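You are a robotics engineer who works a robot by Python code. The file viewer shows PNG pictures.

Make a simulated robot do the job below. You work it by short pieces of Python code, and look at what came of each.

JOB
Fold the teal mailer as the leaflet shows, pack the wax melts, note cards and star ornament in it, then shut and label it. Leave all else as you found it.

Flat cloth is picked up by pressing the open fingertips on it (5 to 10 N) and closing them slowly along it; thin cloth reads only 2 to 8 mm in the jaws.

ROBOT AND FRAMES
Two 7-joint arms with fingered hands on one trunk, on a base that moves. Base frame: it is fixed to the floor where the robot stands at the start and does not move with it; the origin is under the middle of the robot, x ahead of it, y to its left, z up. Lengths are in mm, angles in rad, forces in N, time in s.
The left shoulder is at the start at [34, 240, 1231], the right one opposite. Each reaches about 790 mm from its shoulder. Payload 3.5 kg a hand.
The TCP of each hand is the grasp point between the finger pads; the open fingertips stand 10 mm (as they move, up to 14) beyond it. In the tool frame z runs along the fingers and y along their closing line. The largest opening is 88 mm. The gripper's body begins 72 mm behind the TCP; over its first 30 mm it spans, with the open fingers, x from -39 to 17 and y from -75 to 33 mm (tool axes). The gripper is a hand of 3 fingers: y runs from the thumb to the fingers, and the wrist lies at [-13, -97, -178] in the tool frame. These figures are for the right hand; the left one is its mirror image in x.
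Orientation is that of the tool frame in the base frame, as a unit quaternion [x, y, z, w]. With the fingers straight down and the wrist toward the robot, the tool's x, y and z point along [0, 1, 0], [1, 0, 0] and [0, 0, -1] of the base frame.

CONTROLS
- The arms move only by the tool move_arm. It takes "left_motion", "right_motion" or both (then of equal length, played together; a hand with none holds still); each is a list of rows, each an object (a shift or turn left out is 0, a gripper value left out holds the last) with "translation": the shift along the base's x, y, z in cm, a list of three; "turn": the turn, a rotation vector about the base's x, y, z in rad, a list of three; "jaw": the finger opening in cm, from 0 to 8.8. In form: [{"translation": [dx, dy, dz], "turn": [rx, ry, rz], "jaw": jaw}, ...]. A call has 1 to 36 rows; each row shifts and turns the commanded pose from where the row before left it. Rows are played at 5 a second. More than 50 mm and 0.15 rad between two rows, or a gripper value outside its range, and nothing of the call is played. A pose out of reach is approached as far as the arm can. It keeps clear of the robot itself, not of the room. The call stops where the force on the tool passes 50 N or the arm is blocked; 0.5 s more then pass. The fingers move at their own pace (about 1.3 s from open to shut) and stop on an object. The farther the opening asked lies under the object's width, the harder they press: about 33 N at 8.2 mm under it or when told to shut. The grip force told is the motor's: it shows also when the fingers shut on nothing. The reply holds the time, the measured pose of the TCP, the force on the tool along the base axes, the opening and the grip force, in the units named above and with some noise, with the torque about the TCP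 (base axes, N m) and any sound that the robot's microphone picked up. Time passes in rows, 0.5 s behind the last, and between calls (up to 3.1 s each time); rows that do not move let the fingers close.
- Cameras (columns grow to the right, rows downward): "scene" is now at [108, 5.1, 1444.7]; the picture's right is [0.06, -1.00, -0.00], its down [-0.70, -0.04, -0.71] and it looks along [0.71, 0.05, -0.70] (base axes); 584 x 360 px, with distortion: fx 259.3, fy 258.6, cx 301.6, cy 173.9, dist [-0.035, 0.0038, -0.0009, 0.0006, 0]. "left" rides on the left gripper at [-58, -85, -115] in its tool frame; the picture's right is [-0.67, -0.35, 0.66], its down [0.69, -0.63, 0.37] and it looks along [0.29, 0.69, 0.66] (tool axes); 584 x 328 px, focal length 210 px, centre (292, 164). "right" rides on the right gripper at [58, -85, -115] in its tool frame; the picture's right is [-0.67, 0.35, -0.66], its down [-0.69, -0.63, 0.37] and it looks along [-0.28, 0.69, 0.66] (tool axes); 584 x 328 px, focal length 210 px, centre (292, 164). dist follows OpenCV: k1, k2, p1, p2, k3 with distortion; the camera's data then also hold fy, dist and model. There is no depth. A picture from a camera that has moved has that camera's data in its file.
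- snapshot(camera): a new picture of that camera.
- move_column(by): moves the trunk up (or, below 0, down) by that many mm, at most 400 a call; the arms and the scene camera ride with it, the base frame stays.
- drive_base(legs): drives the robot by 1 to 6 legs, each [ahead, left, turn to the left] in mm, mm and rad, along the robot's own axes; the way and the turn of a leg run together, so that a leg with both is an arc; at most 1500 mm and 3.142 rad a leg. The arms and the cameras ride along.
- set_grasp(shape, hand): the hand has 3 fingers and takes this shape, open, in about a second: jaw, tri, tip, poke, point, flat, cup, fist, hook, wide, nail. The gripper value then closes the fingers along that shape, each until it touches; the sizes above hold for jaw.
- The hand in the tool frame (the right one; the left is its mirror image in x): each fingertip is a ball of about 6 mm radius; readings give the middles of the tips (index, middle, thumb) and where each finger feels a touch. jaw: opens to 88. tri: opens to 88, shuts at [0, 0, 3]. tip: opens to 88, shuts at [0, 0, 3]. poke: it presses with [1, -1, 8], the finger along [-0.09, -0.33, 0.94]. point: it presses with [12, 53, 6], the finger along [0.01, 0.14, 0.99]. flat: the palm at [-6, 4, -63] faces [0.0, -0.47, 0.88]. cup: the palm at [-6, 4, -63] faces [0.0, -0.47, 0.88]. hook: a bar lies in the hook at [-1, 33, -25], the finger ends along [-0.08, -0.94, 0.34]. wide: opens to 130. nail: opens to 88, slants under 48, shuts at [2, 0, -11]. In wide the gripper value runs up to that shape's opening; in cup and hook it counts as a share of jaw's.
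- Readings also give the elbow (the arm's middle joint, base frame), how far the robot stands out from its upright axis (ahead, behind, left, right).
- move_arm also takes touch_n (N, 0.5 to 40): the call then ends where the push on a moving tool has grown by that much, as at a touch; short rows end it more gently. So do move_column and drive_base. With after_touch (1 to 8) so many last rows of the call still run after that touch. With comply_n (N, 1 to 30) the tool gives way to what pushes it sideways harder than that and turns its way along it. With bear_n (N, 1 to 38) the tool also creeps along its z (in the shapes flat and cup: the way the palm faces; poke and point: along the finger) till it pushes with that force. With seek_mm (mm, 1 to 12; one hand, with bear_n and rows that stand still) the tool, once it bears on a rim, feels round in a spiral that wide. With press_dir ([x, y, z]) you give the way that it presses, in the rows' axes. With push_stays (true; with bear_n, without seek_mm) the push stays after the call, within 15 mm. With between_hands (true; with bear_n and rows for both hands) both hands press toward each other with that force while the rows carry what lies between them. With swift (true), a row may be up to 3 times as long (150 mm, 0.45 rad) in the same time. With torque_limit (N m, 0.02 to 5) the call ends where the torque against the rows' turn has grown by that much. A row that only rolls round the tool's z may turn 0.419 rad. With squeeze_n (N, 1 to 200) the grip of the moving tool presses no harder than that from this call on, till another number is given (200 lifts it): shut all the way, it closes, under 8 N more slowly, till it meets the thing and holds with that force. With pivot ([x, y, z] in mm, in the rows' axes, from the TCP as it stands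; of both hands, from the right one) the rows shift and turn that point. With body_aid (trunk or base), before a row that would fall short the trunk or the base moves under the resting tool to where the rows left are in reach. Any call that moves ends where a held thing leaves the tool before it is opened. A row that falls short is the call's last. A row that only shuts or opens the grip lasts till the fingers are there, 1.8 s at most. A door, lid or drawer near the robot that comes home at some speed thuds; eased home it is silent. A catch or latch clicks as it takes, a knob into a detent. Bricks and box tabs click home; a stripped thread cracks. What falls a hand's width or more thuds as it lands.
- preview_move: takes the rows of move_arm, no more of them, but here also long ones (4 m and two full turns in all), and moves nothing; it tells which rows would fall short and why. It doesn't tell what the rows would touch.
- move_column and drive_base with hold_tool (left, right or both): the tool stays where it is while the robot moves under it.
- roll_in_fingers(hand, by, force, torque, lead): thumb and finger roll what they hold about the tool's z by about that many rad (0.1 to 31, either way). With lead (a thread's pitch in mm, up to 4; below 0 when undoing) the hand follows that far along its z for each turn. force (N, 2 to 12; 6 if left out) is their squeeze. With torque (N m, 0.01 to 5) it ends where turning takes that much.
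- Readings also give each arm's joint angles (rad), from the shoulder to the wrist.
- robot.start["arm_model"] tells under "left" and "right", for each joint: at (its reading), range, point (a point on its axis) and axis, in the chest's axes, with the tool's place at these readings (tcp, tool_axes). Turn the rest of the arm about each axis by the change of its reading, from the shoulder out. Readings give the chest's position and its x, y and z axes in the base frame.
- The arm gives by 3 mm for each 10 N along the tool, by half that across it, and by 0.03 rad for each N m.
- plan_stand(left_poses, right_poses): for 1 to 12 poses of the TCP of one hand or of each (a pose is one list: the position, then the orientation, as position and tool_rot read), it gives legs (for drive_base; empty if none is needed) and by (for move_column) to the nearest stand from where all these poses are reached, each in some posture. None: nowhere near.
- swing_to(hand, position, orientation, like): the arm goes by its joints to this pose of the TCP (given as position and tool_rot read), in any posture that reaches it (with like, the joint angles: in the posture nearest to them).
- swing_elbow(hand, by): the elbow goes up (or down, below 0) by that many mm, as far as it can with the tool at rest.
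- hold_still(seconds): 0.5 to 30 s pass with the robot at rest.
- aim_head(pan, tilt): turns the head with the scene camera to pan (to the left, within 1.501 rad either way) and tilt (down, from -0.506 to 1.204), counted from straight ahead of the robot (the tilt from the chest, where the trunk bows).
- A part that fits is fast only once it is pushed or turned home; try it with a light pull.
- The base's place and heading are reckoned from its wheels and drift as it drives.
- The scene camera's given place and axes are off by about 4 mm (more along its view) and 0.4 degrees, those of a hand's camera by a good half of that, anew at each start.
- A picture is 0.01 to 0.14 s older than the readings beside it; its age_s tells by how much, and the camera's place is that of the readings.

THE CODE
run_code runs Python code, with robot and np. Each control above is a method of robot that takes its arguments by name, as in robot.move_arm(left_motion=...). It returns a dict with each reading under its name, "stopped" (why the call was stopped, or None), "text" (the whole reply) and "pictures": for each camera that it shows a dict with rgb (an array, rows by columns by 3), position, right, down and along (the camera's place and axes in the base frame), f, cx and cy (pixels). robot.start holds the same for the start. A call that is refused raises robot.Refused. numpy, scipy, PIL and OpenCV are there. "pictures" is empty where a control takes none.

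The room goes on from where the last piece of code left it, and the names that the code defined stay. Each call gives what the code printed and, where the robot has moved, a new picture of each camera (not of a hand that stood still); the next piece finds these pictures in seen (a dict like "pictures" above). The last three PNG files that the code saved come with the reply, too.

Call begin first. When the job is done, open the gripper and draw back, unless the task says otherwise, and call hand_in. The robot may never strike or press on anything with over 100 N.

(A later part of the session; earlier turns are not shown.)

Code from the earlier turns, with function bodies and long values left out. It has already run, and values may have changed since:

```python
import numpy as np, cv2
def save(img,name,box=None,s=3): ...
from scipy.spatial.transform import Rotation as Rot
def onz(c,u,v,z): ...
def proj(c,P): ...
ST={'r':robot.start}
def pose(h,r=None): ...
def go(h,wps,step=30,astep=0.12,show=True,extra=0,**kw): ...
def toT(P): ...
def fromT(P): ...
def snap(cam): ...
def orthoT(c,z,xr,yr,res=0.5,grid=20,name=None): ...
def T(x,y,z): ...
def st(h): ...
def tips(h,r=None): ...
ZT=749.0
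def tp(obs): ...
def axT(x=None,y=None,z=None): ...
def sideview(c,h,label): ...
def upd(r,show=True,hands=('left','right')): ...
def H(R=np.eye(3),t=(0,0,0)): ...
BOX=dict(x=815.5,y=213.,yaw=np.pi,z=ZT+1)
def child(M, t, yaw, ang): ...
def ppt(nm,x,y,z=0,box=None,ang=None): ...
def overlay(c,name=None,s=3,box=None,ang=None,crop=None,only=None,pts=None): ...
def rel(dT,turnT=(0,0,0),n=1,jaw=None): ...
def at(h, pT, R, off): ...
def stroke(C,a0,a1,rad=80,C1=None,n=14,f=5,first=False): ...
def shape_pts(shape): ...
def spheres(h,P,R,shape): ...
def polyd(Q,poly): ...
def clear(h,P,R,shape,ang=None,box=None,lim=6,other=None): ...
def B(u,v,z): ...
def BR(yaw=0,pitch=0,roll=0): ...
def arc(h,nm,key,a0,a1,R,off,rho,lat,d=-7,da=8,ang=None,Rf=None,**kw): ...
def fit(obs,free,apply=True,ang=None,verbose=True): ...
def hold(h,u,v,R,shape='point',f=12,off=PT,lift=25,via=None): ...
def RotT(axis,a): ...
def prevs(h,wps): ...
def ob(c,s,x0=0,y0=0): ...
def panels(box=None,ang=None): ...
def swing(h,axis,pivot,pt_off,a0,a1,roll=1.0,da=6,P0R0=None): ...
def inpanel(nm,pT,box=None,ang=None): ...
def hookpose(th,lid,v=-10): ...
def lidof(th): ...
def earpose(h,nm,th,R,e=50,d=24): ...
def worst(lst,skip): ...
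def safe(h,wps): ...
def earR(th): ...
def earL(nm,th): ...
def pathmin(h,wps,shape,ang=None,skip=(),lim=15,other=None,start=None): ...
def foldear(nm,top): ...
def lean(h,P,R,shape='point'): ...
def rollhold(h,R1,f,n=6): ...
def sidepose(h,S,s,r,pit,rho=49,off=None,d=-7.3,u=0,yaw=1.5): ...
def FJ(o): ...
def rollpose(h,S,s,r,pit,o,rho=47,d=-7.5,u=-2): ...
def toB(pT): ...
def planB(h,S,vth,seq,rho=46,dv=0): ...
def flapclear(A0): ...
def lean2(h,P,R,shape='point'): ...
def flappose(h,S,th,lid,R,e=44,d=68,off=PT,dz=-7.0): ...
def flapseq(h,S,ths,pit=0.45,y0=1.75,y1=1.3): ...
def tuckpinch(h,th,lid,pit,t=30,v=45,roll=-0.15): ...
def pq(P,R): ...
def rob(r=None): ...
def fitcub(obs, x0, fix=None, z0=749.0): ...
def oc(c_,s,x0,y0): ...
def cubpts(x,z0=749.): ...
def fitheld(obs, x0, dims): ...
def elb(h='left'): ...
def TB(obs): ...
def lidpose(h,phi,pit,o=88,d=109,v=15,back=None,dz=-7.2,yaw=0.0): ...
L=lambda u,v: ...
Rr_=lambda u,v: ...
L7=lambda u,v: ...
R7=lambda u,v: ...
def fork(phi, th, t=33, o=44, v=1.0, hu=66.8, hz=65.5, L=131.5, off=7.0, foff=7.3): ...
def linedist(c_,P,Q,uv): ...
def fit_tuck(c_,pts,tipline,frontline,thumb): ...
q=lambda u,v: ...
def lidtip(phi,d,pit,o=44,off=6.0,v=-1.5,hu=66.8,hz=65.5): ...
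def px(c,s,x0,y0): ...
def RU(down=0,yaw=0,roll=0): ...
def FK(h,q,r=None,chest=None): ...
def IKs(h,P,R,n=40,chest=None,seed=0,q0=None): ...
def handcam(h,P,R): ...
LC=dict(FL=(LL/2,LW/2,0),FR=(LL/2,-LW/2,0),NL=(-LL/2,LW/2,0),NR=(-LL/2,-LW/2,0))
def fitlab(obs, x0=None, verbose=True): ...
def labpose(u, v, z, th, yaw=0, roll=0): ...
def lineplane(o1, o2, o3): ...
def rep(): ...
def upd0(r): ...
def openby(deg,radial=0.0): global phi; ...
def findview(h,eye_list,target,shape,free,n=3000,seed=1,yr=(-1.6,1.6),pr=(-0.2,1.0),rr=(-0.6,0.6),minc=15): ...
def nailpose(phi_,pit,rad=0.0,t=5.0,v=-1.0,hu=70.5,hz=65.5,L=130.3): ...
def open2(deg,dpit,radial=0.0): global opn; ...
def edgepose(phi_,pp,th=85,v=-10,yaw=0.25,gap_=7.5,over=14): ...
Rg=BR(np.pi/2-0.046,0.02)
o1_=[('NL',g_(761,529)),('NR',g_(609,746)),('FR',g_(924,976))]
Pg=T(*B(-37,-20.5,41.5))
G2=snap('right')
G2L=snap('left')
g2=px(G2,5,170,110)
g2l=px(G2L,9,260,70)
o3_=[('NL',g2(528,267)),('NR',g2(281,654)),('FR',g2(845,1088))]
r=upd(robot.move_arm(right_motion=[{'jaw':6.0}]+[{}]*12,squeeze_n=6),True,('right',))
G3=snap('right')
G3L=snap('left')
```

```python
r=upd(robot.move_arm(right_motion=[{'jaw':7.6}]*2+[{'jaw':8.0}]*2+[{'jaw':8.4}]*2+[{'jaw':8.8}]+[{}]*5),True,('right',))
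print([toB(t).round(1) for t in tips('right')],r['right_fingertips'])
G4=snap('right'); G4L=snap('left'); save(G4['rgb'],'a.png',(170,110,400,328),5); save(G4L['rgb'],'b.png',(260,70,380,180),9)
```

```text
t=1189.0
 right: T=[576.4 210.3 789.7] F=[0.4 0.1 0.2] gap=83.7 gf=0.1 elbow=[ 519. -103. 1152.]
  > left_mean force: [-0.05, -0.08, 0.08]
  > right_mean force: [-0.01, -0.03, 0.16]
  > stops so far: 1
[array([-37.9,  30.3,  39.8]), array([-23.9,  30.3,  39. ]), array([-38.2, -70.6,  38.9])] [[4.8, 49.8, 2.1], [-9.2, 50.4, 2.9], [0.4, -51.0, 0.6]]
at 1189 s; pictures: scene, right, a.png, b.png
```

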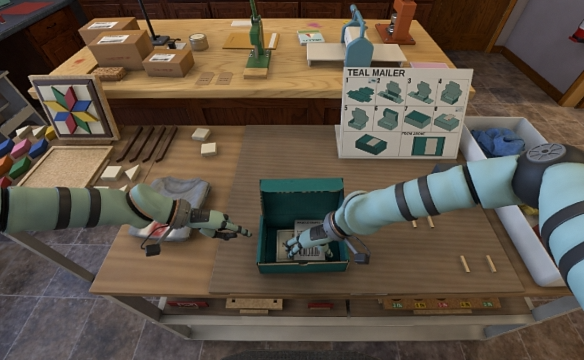

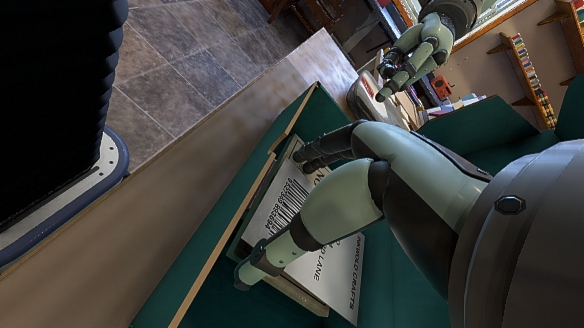

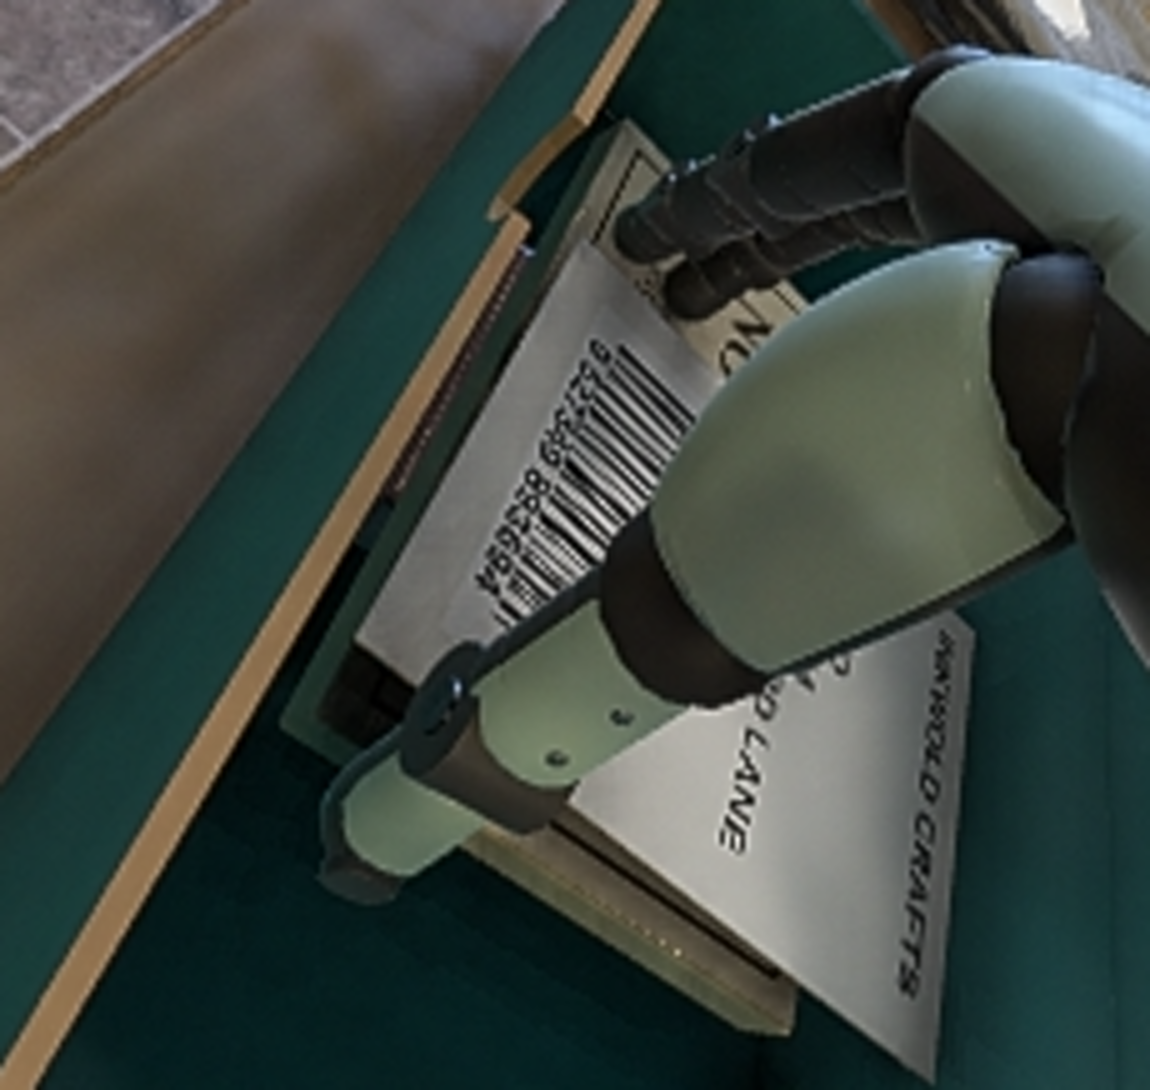

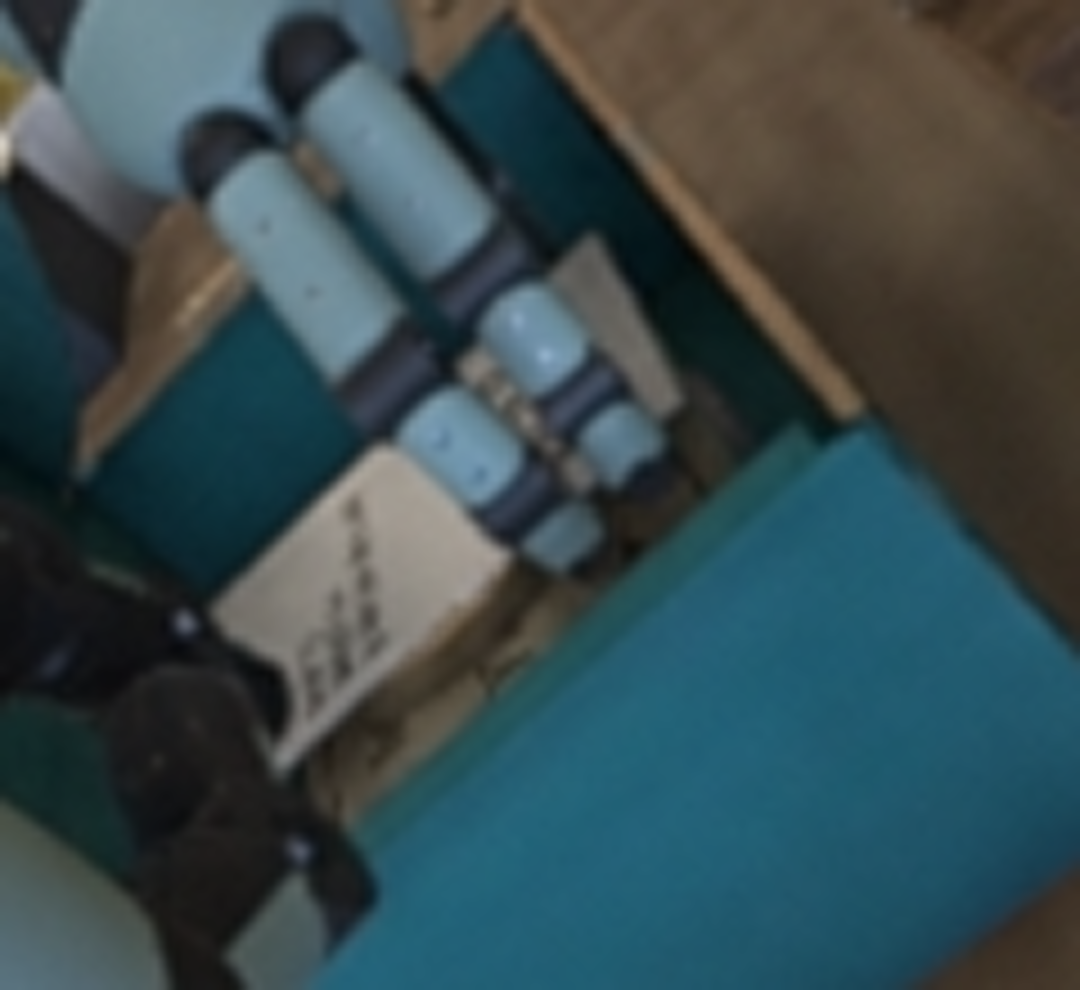

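```python
g4=px(G4,5,170,110); g4l=px(G4L,9,260,70)
cT,MT=fitlab([('NL',g4(583,238)),('NR',g4(354,641)),('FR',g4(932,1084)),('FL',g4(976,630)),('NL',g4l(686,405)),('NR',g4l(593,230))],x0=np.r_[B(0,-18,40),0,0,0])
print([toB(cT+MT@np.array(p)).round(1) for p in [(-38,38.1,0),(-38,-38.1,0),(-57,0,0)]])
upd0(robot.move_arm(right_motion=rel((0,0,-0.5),turnT=(-0.025,0,0),n=2)+[{}]*2))
for k in range(8):
    r=upd0(robot.move_arm(right_motion=rel((0,0,-1))+[{}]*3,touch_n=5))
    print([toB(t).round(1) for t in tips('right')],toT(r['right_mean force']).round(1),r.get('right_touch'))
    if r.get('right_touch') or r['stopped']: break
```

```text
centre [617.8 209.  790.1] yaw,pitch(down),roll deg [0.5 0.1 0. ] res [0.31 0.14 0.28 0.5  0.6  0.77]
[array([-30.9,  16.6,  41.2]), array([-33.3, -59.6,  41.2]), array([-51.1, -20.9,  41.2])]
[array([-39. ,  32. ,  39.2]), array([-24.9,  31.9,  38.4]), array([-39.4, -68.9,  41.1])] [ 0.4  0.2 -0.2] None
[array([-38.1,  30.1,  38.8]), array([-24.1,  30.1,  38. ]), array([-38.3, -70.8,  40.5])] [0.  0.  1.3] [None, [-8.2, 51.8, 9.8], None]
at 1192 s; pictures: scene
```

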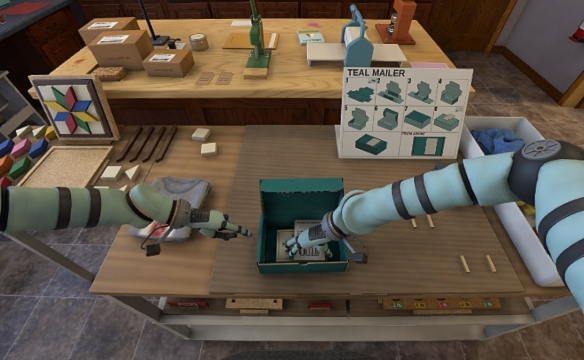

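```python
def rt():
    r=ST['r']; P,R=pose('right'); t_=r.get('right_touch') or [None]*3
    print('tips',[toB(t).round(1) for t in tips('right')],'F',toT(r.get('right_mean force',r['right_wrist_force'])).round(1),'gap',r['right_finger_gap'],'gf',r['right_gripper_force'])
    print('   touch-centre (tool)',[None if t is None else (np.array(t)-np.array(c)).round(1) for t,c in zip(t_,r['right_fingertips'])])
upd0(robot.move_arm(right_motion=rel((0,0,1.2))+rel((-3.5,0,0),turnT=(0.02,0,0.02),n=2)+[{}]*2)); rt()
upd0(robot.move_arm(right_motion=[{'jaw':8.1}]+[{}]*5)); rt()
G5=snap('right'); save(G5['rgb'],'a.png',(170,110,400,328),5)
```

```text
tips [array([-44. ,  30. ,  40.4]), array([-30. ,  30.3,  39.6]), array([-42.2, -70.8,  39.9])] F [ 0.3 -0.5  0.3] gap 83.7 gf 0.1
   touch-centre (tool) [None, None, None]
tips [array([-44.4,  26.2,  39.4]), array([-30.2,  26.6,  39.2]), array([-40.8, -66.8,  38.2])] F [-0.1 -0.  -0.2] gap 81.2 gf 0.0
   touch-centre (tool) [None, None, None]
at 1194 s; pictures: scene, right, a.png
```

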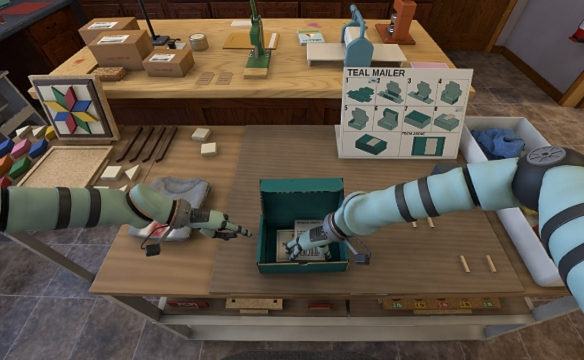

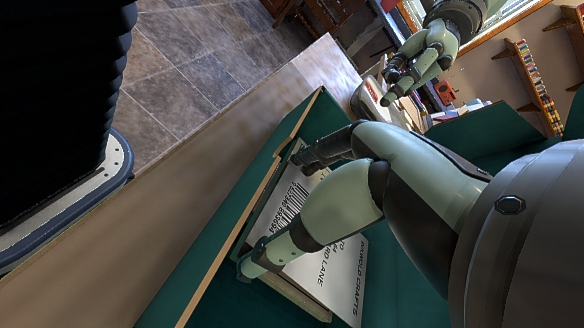

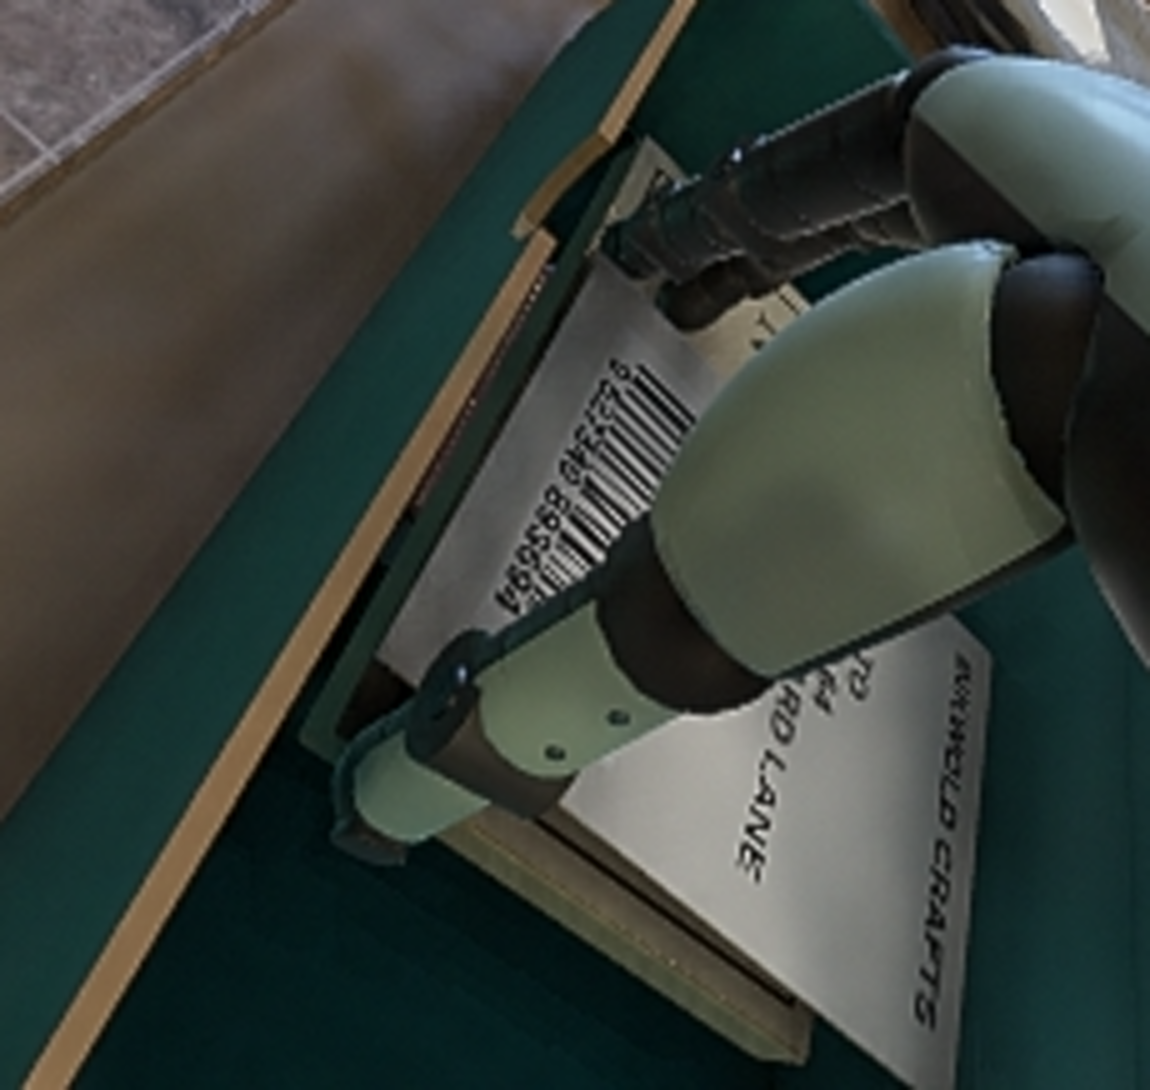

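```python
upd0(robot.move_arm(right_motion=rel((2,-0.7,-0.3))+[{}]*2))
upd0(robot.move_arm(right_motion=[{'jaw':6.8}]+[{}]*12,squeeze_n=3)); rt()
G6=snap('right'); G6L=snap('left'); save(G6['rgb'],'a.png',(170,110,400,328),5); save(G6L['rgb'],'b.png',(260,70,380,180),9)
```

```text
tips [array([-42.5,  24.2,  38.4]), array([-28.5,  23.9,  39.9]), array([-39.7, -61.2,  38. ])] F [-0.  -0.1  0.8] gap 73.8 gf 2.8
   touch-centre (tool) [None, array([-0.7, -4.9,  2.5]), array([ 0.6,  4.9, -4.1])]
at 1198 s; pictures: scene, right, a.png, b.png
```

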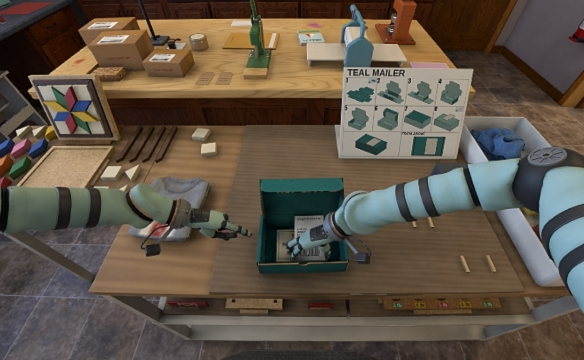

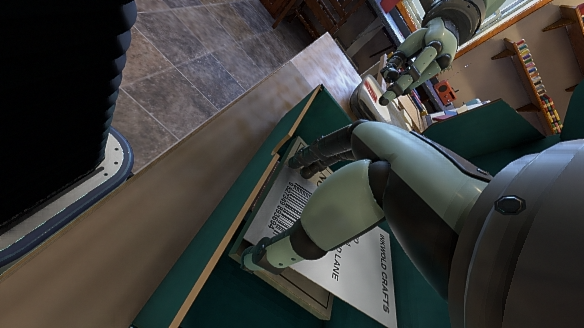

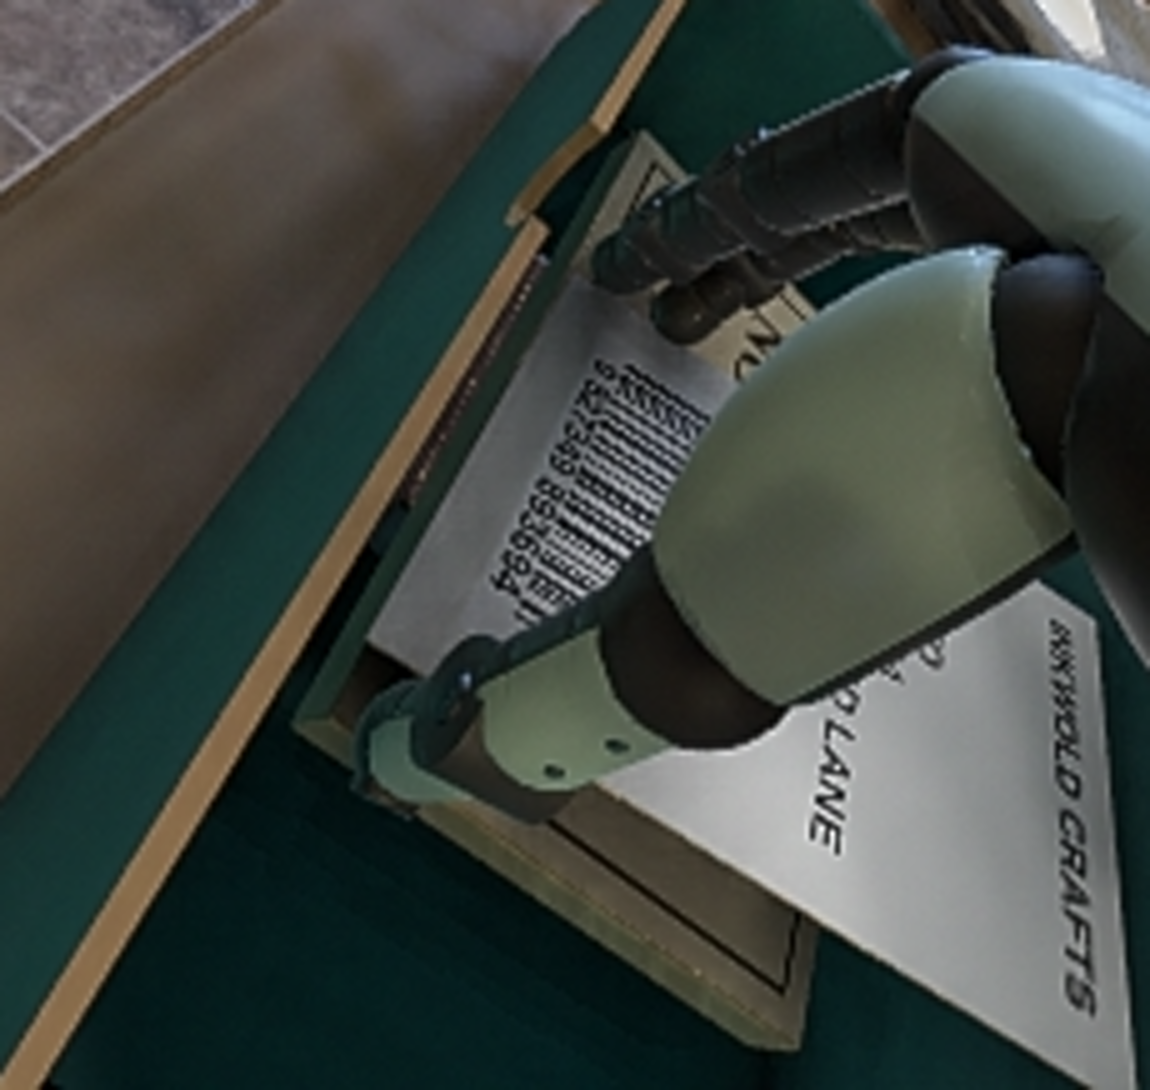

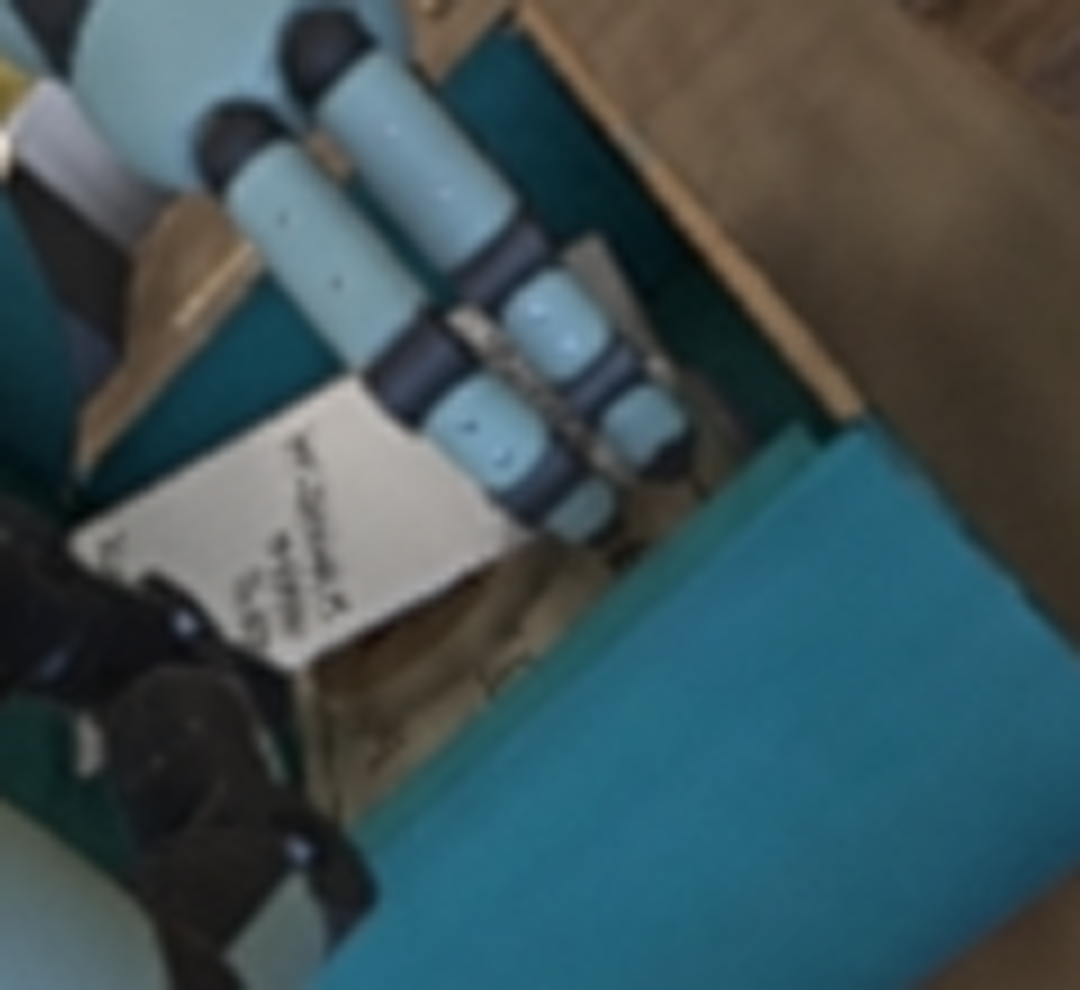

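```python
upd0(robot.move_arm(right_motion=rel((0,0,12),n=8)+[{}]*3)); rt(); print(ST['r']['stopped'])
G7=snap('right'); G7L=snap('left'); save(G7['rgb'],'a.png',(170,110,420,328),5); save(G7L['rgb'],'b.png',(250,60,380,180),9)
```

```text
tips [array([-41.4,  22.2,  48.4]), array([-27.5,  18.3,  49.6]), array([-38.3, -58. ,  48.2])] F [-0.4  0.2 -0.2] gap 67.7 gf 2.8
   touch-centre (tool) [None, None, None]
stopped in row 10 (right hand): the held thing left the tool; the commanded pose is now the measured one
at 1201 s; pictures: scene, right, a.png, b.png
```

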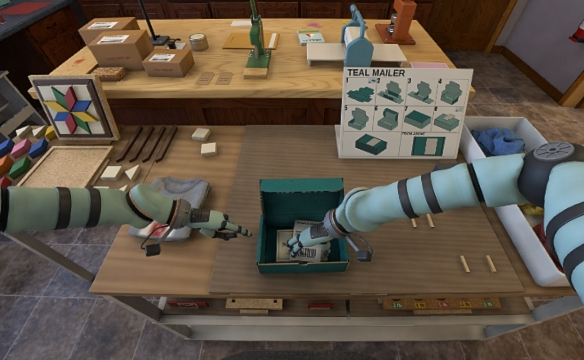

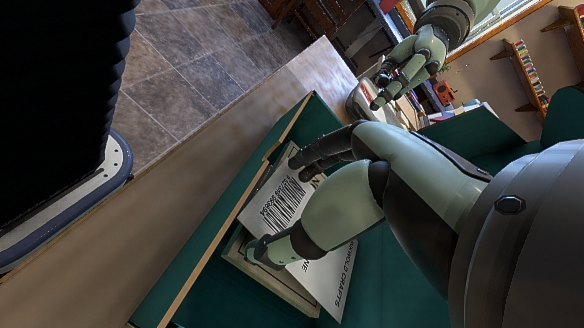

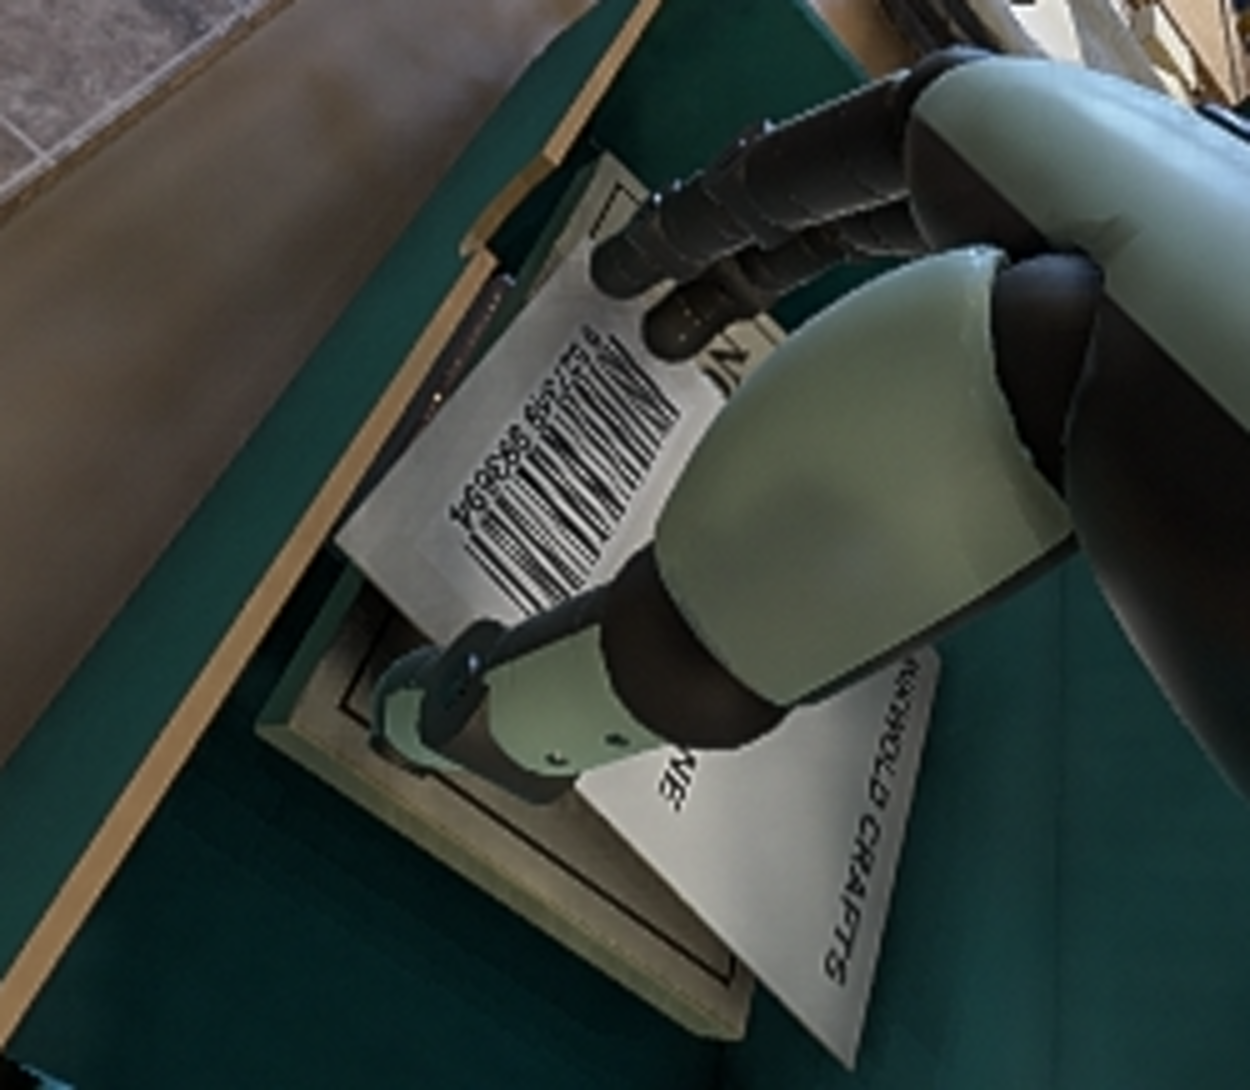

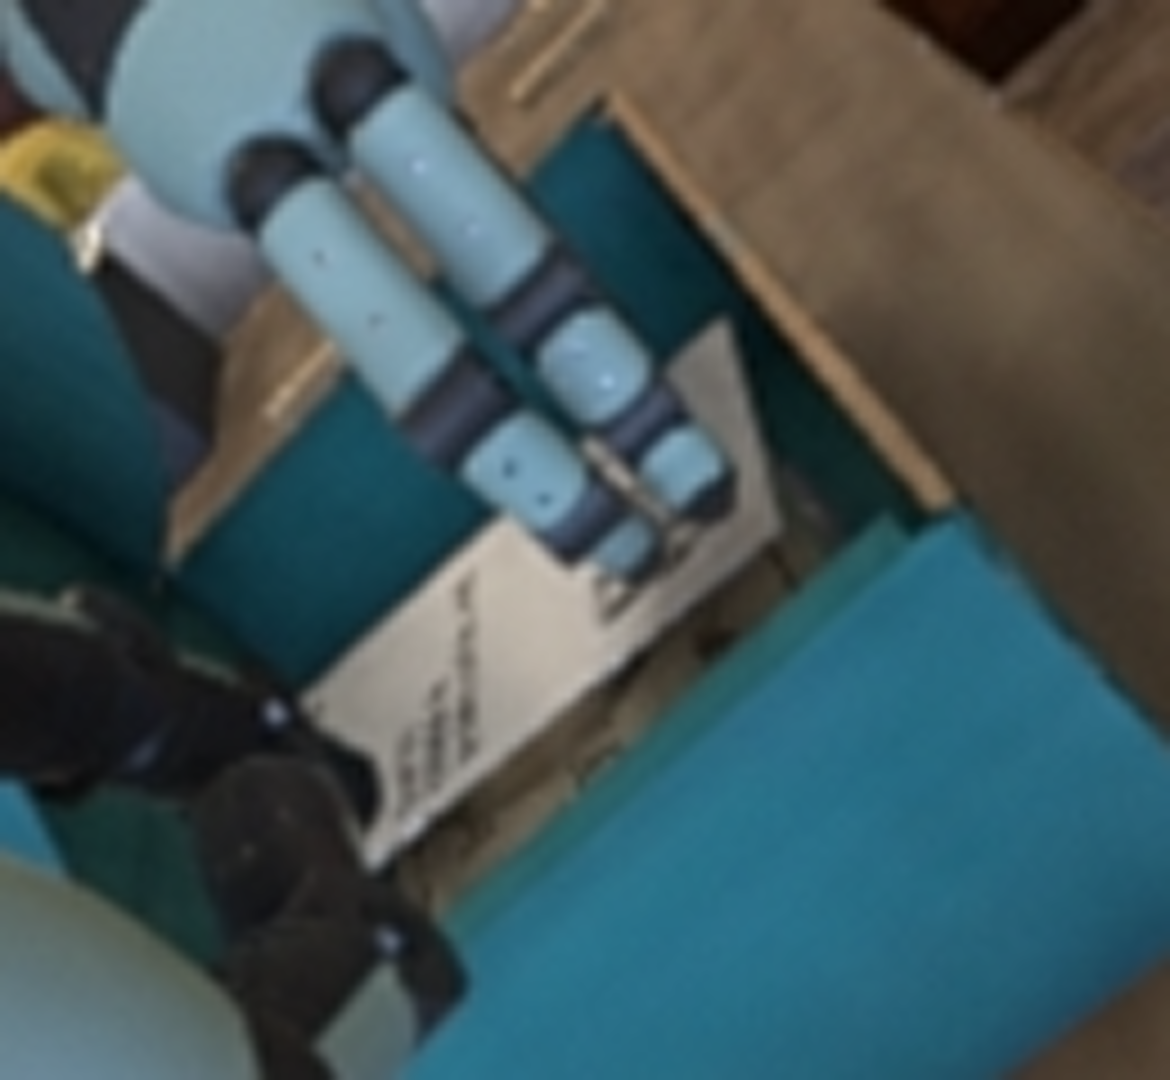

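```python
upd0(robot.move_arm(right_motion=rel((0,0,8),n=2)+rel((0,0,22),n=3,jaw=88)+[{}]*5)); rt()
G8=snap('right'); G8L=snap('left'); save(G8['rgb'],'a.png',(150,110,400,328),5); save(G8L['rgb'],'b.png',(250,60,380,180),9)
```

```text
tips [array([-41.8,  29.8,  80.3]), array([-28.1,  28.9,  80.1]), array([-39.1, -70.6,  80.1])] F [ 0.2 -0.1 -0. ] gap 82.4 gf 0.1
   touch-centre (tool) [None, None, None]
at 1203 s; pictures: scene, right, a.png, b.png
```

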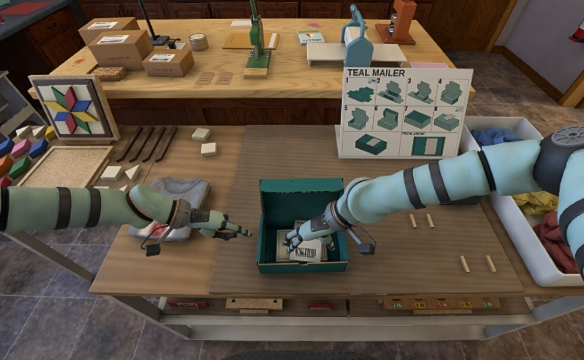

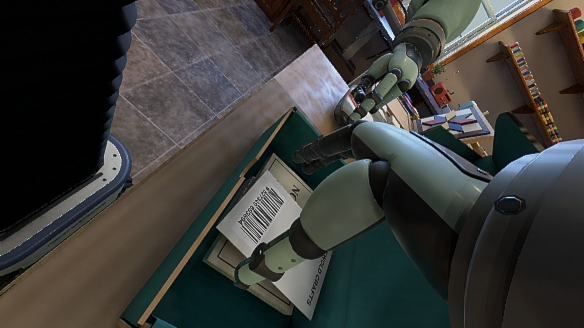

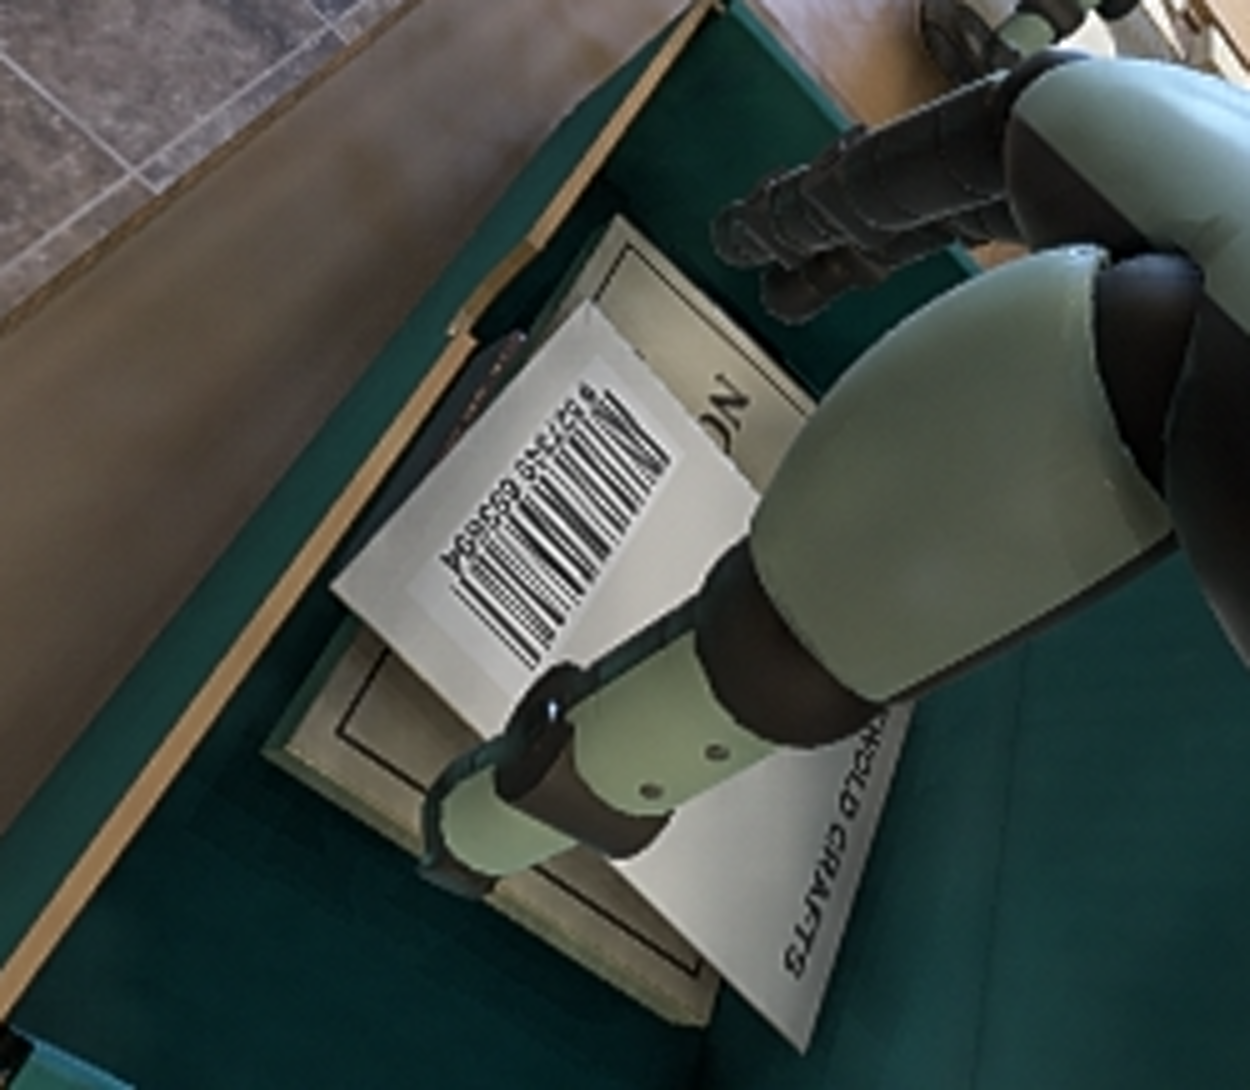

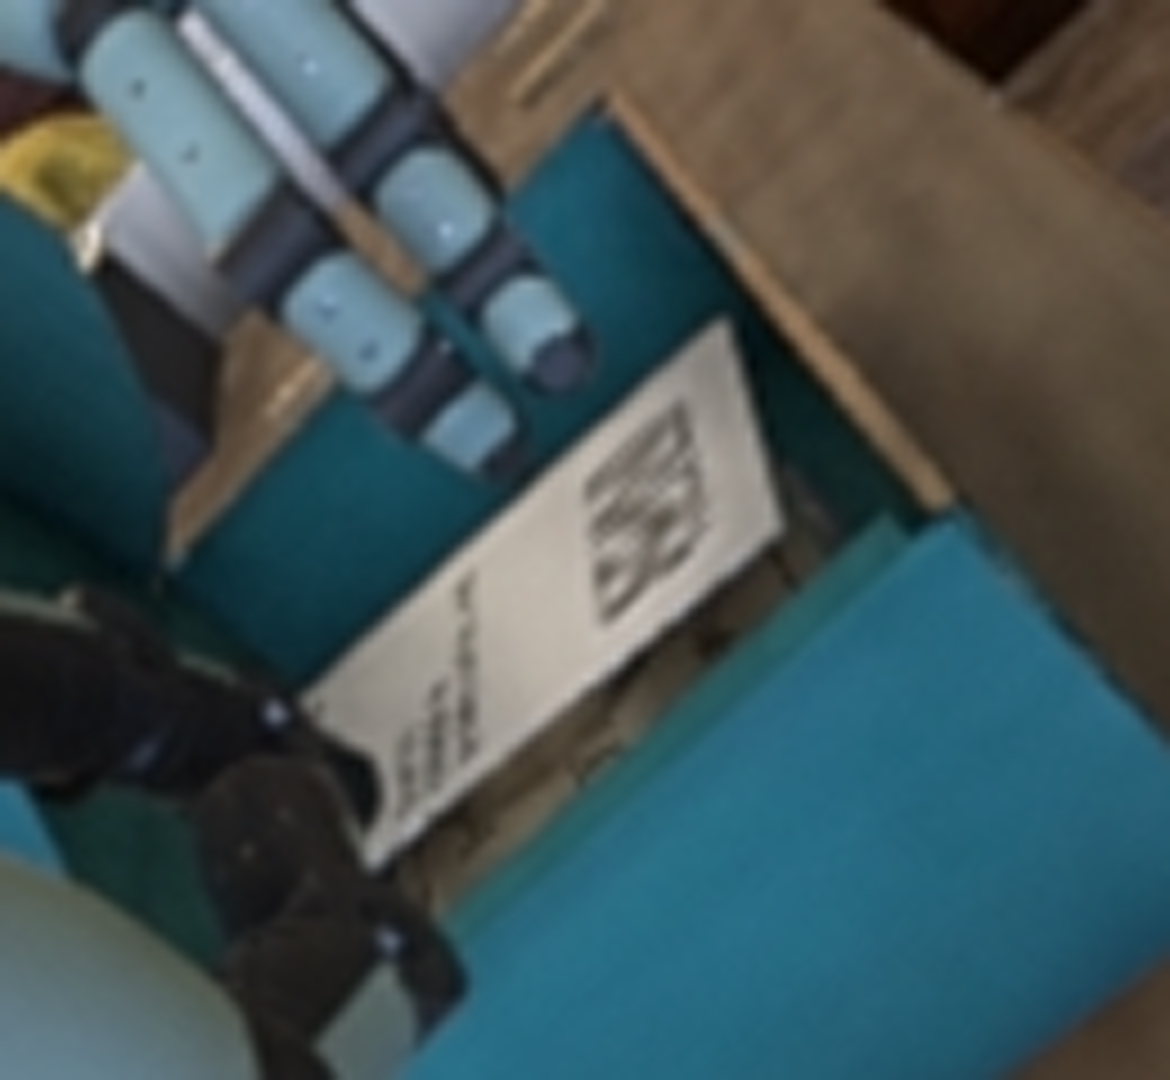

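```python
g8=px(G8,5,150,110); g8l=px(G8L,9,250,60); g7=px(G7,5,170,110)
cT,MT=fitlab([('NL',g8(589,299)),('NR',g8(329,587)),('FR',g8(803,1056)),('NL',g8l(784,529)),('NR',g8l(727,316)),('FL',g8l(372,872)),('NR',g7(333,541)),('FR',g7(852,1072)),('FL',g7(940,660))],x0=np.r_[B(0,-18,40),0,0,0])
for k in LC: print(k,toB(cT+MT@np.array(LC[k])).round(1))
print('cards',[toB(toT(onz(*g8(*p),ZT+31))).round(1) for p in [(619,213),(284,757),(708,1003)]])
lyaw=Rot.from_matrix(MT).as_euler('ZYX')[0]-BOX['yaw']; print(lyaw)
for du in (-25,-18,-10):
  for ro in (0,0.1):
    gp=cT+MT@np.array([du,0,0]); Rg=BR(np.pi/2+lyaw,0.0,ro); Pg=T(gp[0],gp[1],ZT+40.5)
    print(du,ro,toB(gp).round(1),clear('right',Pg,Rg,('jaw',88),lim=22),toB(toT(Pg+Rg@np.array([-13,-97,-178]))).round())
```

```text
centre [613.4 213.6 790.9] yaw,pitch(down),roll deg [-5.4  1.2 -2. ] res [ 2.99  1.88  1.2   1.66  2.07 13.47  0.32  1.15  1.74]
FL [63.3 12.4 39.4]
FR [ 53.3 -63.1  42. ]
NL [-50.   27.5  41.8]
NR [-59.9 -48.   44.5]
cards [array([-48.1,  63.9,  31. ]), array([-46.6, -65.6,  31. ]), array([ 41.1, -61.1,  31. ])]
-0.1318742335736862
-25 0 [-23.1 -14.5  42.5] [('fR', 'wrist', 13.4)] [ -23. -112.  218.]
-25 0.1 [-23.1 -14.5  42.5] [('fR', 'palm', 21.8), ('fR', 'wrist', -0.7), ('tuck', 'wrist', 11.7)] [  -5. -115.  216.]
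-18 0 [-16.2 -15.4  42.3] [('fR', 'wrist', 6.7), ('tuck', 'wrist', 19.5)] [ -16. -113.  218.]
-18 0.1 [-16.2 -15.4  42.3] [('fR', 'palm', 17.6), ('fR', 'wrist', -7.4), ('tuck', 'wrist', 5.7)] [   2. -116.  216.]
-10 0 [ -8.2 -16.5  42.2] [('fR', 'palm', 19.4), ('fR', 'wrist', -1.0), ('tuck', 'wrist', 12.6)] [  -8. -114.  218.]
-10 0.1 [ -8.2 -16.5  42.2] [('fR', 'palm', 14.0), ('fR', 'wrist', -15.0), ('tuck', 'wrist', -1.2)] [   9. -117.  216.]
at 1203 s; pictures: none, as the robot has not moved
```

```python
cT,MT=fitlab([('NL',g8(589,299)),('NR',g8(329,587)),('FR',g8(803,1056)),('NL',g8l(784,529)),('NR',g8l(727,316)),('NR',g7(333,541)),('FR',g7(852,1072)),('FL',g7(940,660))],x0=np.r_[B(0,-18,40),0,0,0])
print([toB(cT+MT@np.array(p)).round(1) for p in [(-30,38.1,0),(-12,38.1,0),(-17,-38.1,0)]])
Rg=BR(np.pi/2-0.02,0.0,-0.07); Pg=T(*B(-20,-13,42))
print(clear('right',Pg,Rg,('jaw',88),lim=22), pathmin('right',[(Pg+[0,0,30],Rg),(Pg,Rg)],('jaw',88),lim=20))
go('right',[(Pg+[0,0,30],Rg),(Pg+[0,0,12],Rg)],step=8,extra=2,touch_n=4); rt()
G9=snap('right'); save(G9['rgb'],'a.png',(150,110,400,328),5)
```

```text
centre [615.1 214.8 790.1] yaw,pitch(down),roll deg [-5.6  0.4 -0.2] res [1.23 0.76 1.14 0.37 0.59 0.98 0.61 0.67]
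[array([-21.1,  25.1,  41.1]), array([-3.3, 22.7, 41. ]), array([-18.6, -52.1,  41.3])]
[('fR', 'wrist', 14.0)] {'tuck': ('wrist', 19.1, 0), 'fR': ('wrist', 14.0, 1)}
  > stops so far: 1
t=1205.3
 right: T=[591.4 217.6 802.5] F=[ 0.4  0.1 -0.2] gap=82.4 gf=0.0 elbow=[ 525.  -87. 1169.]
  > left_mean force: [-0.24, -0.03, 0.15]
  > right_mean force: [0.03, -0.39, 0.16]
  > stops so far: 1
tips [array([-24. ,  37.3,  50.2]), array([-10.3,  36.3,  51. ]), array([-21.2, -63.1,  52.3])] F [ 0.1 -0.4  0.2] gap 82.4 gf 0.0
   touch-centre (tool) [None, None, None]
at 1205 s; pictures: scene, right, a.png
```

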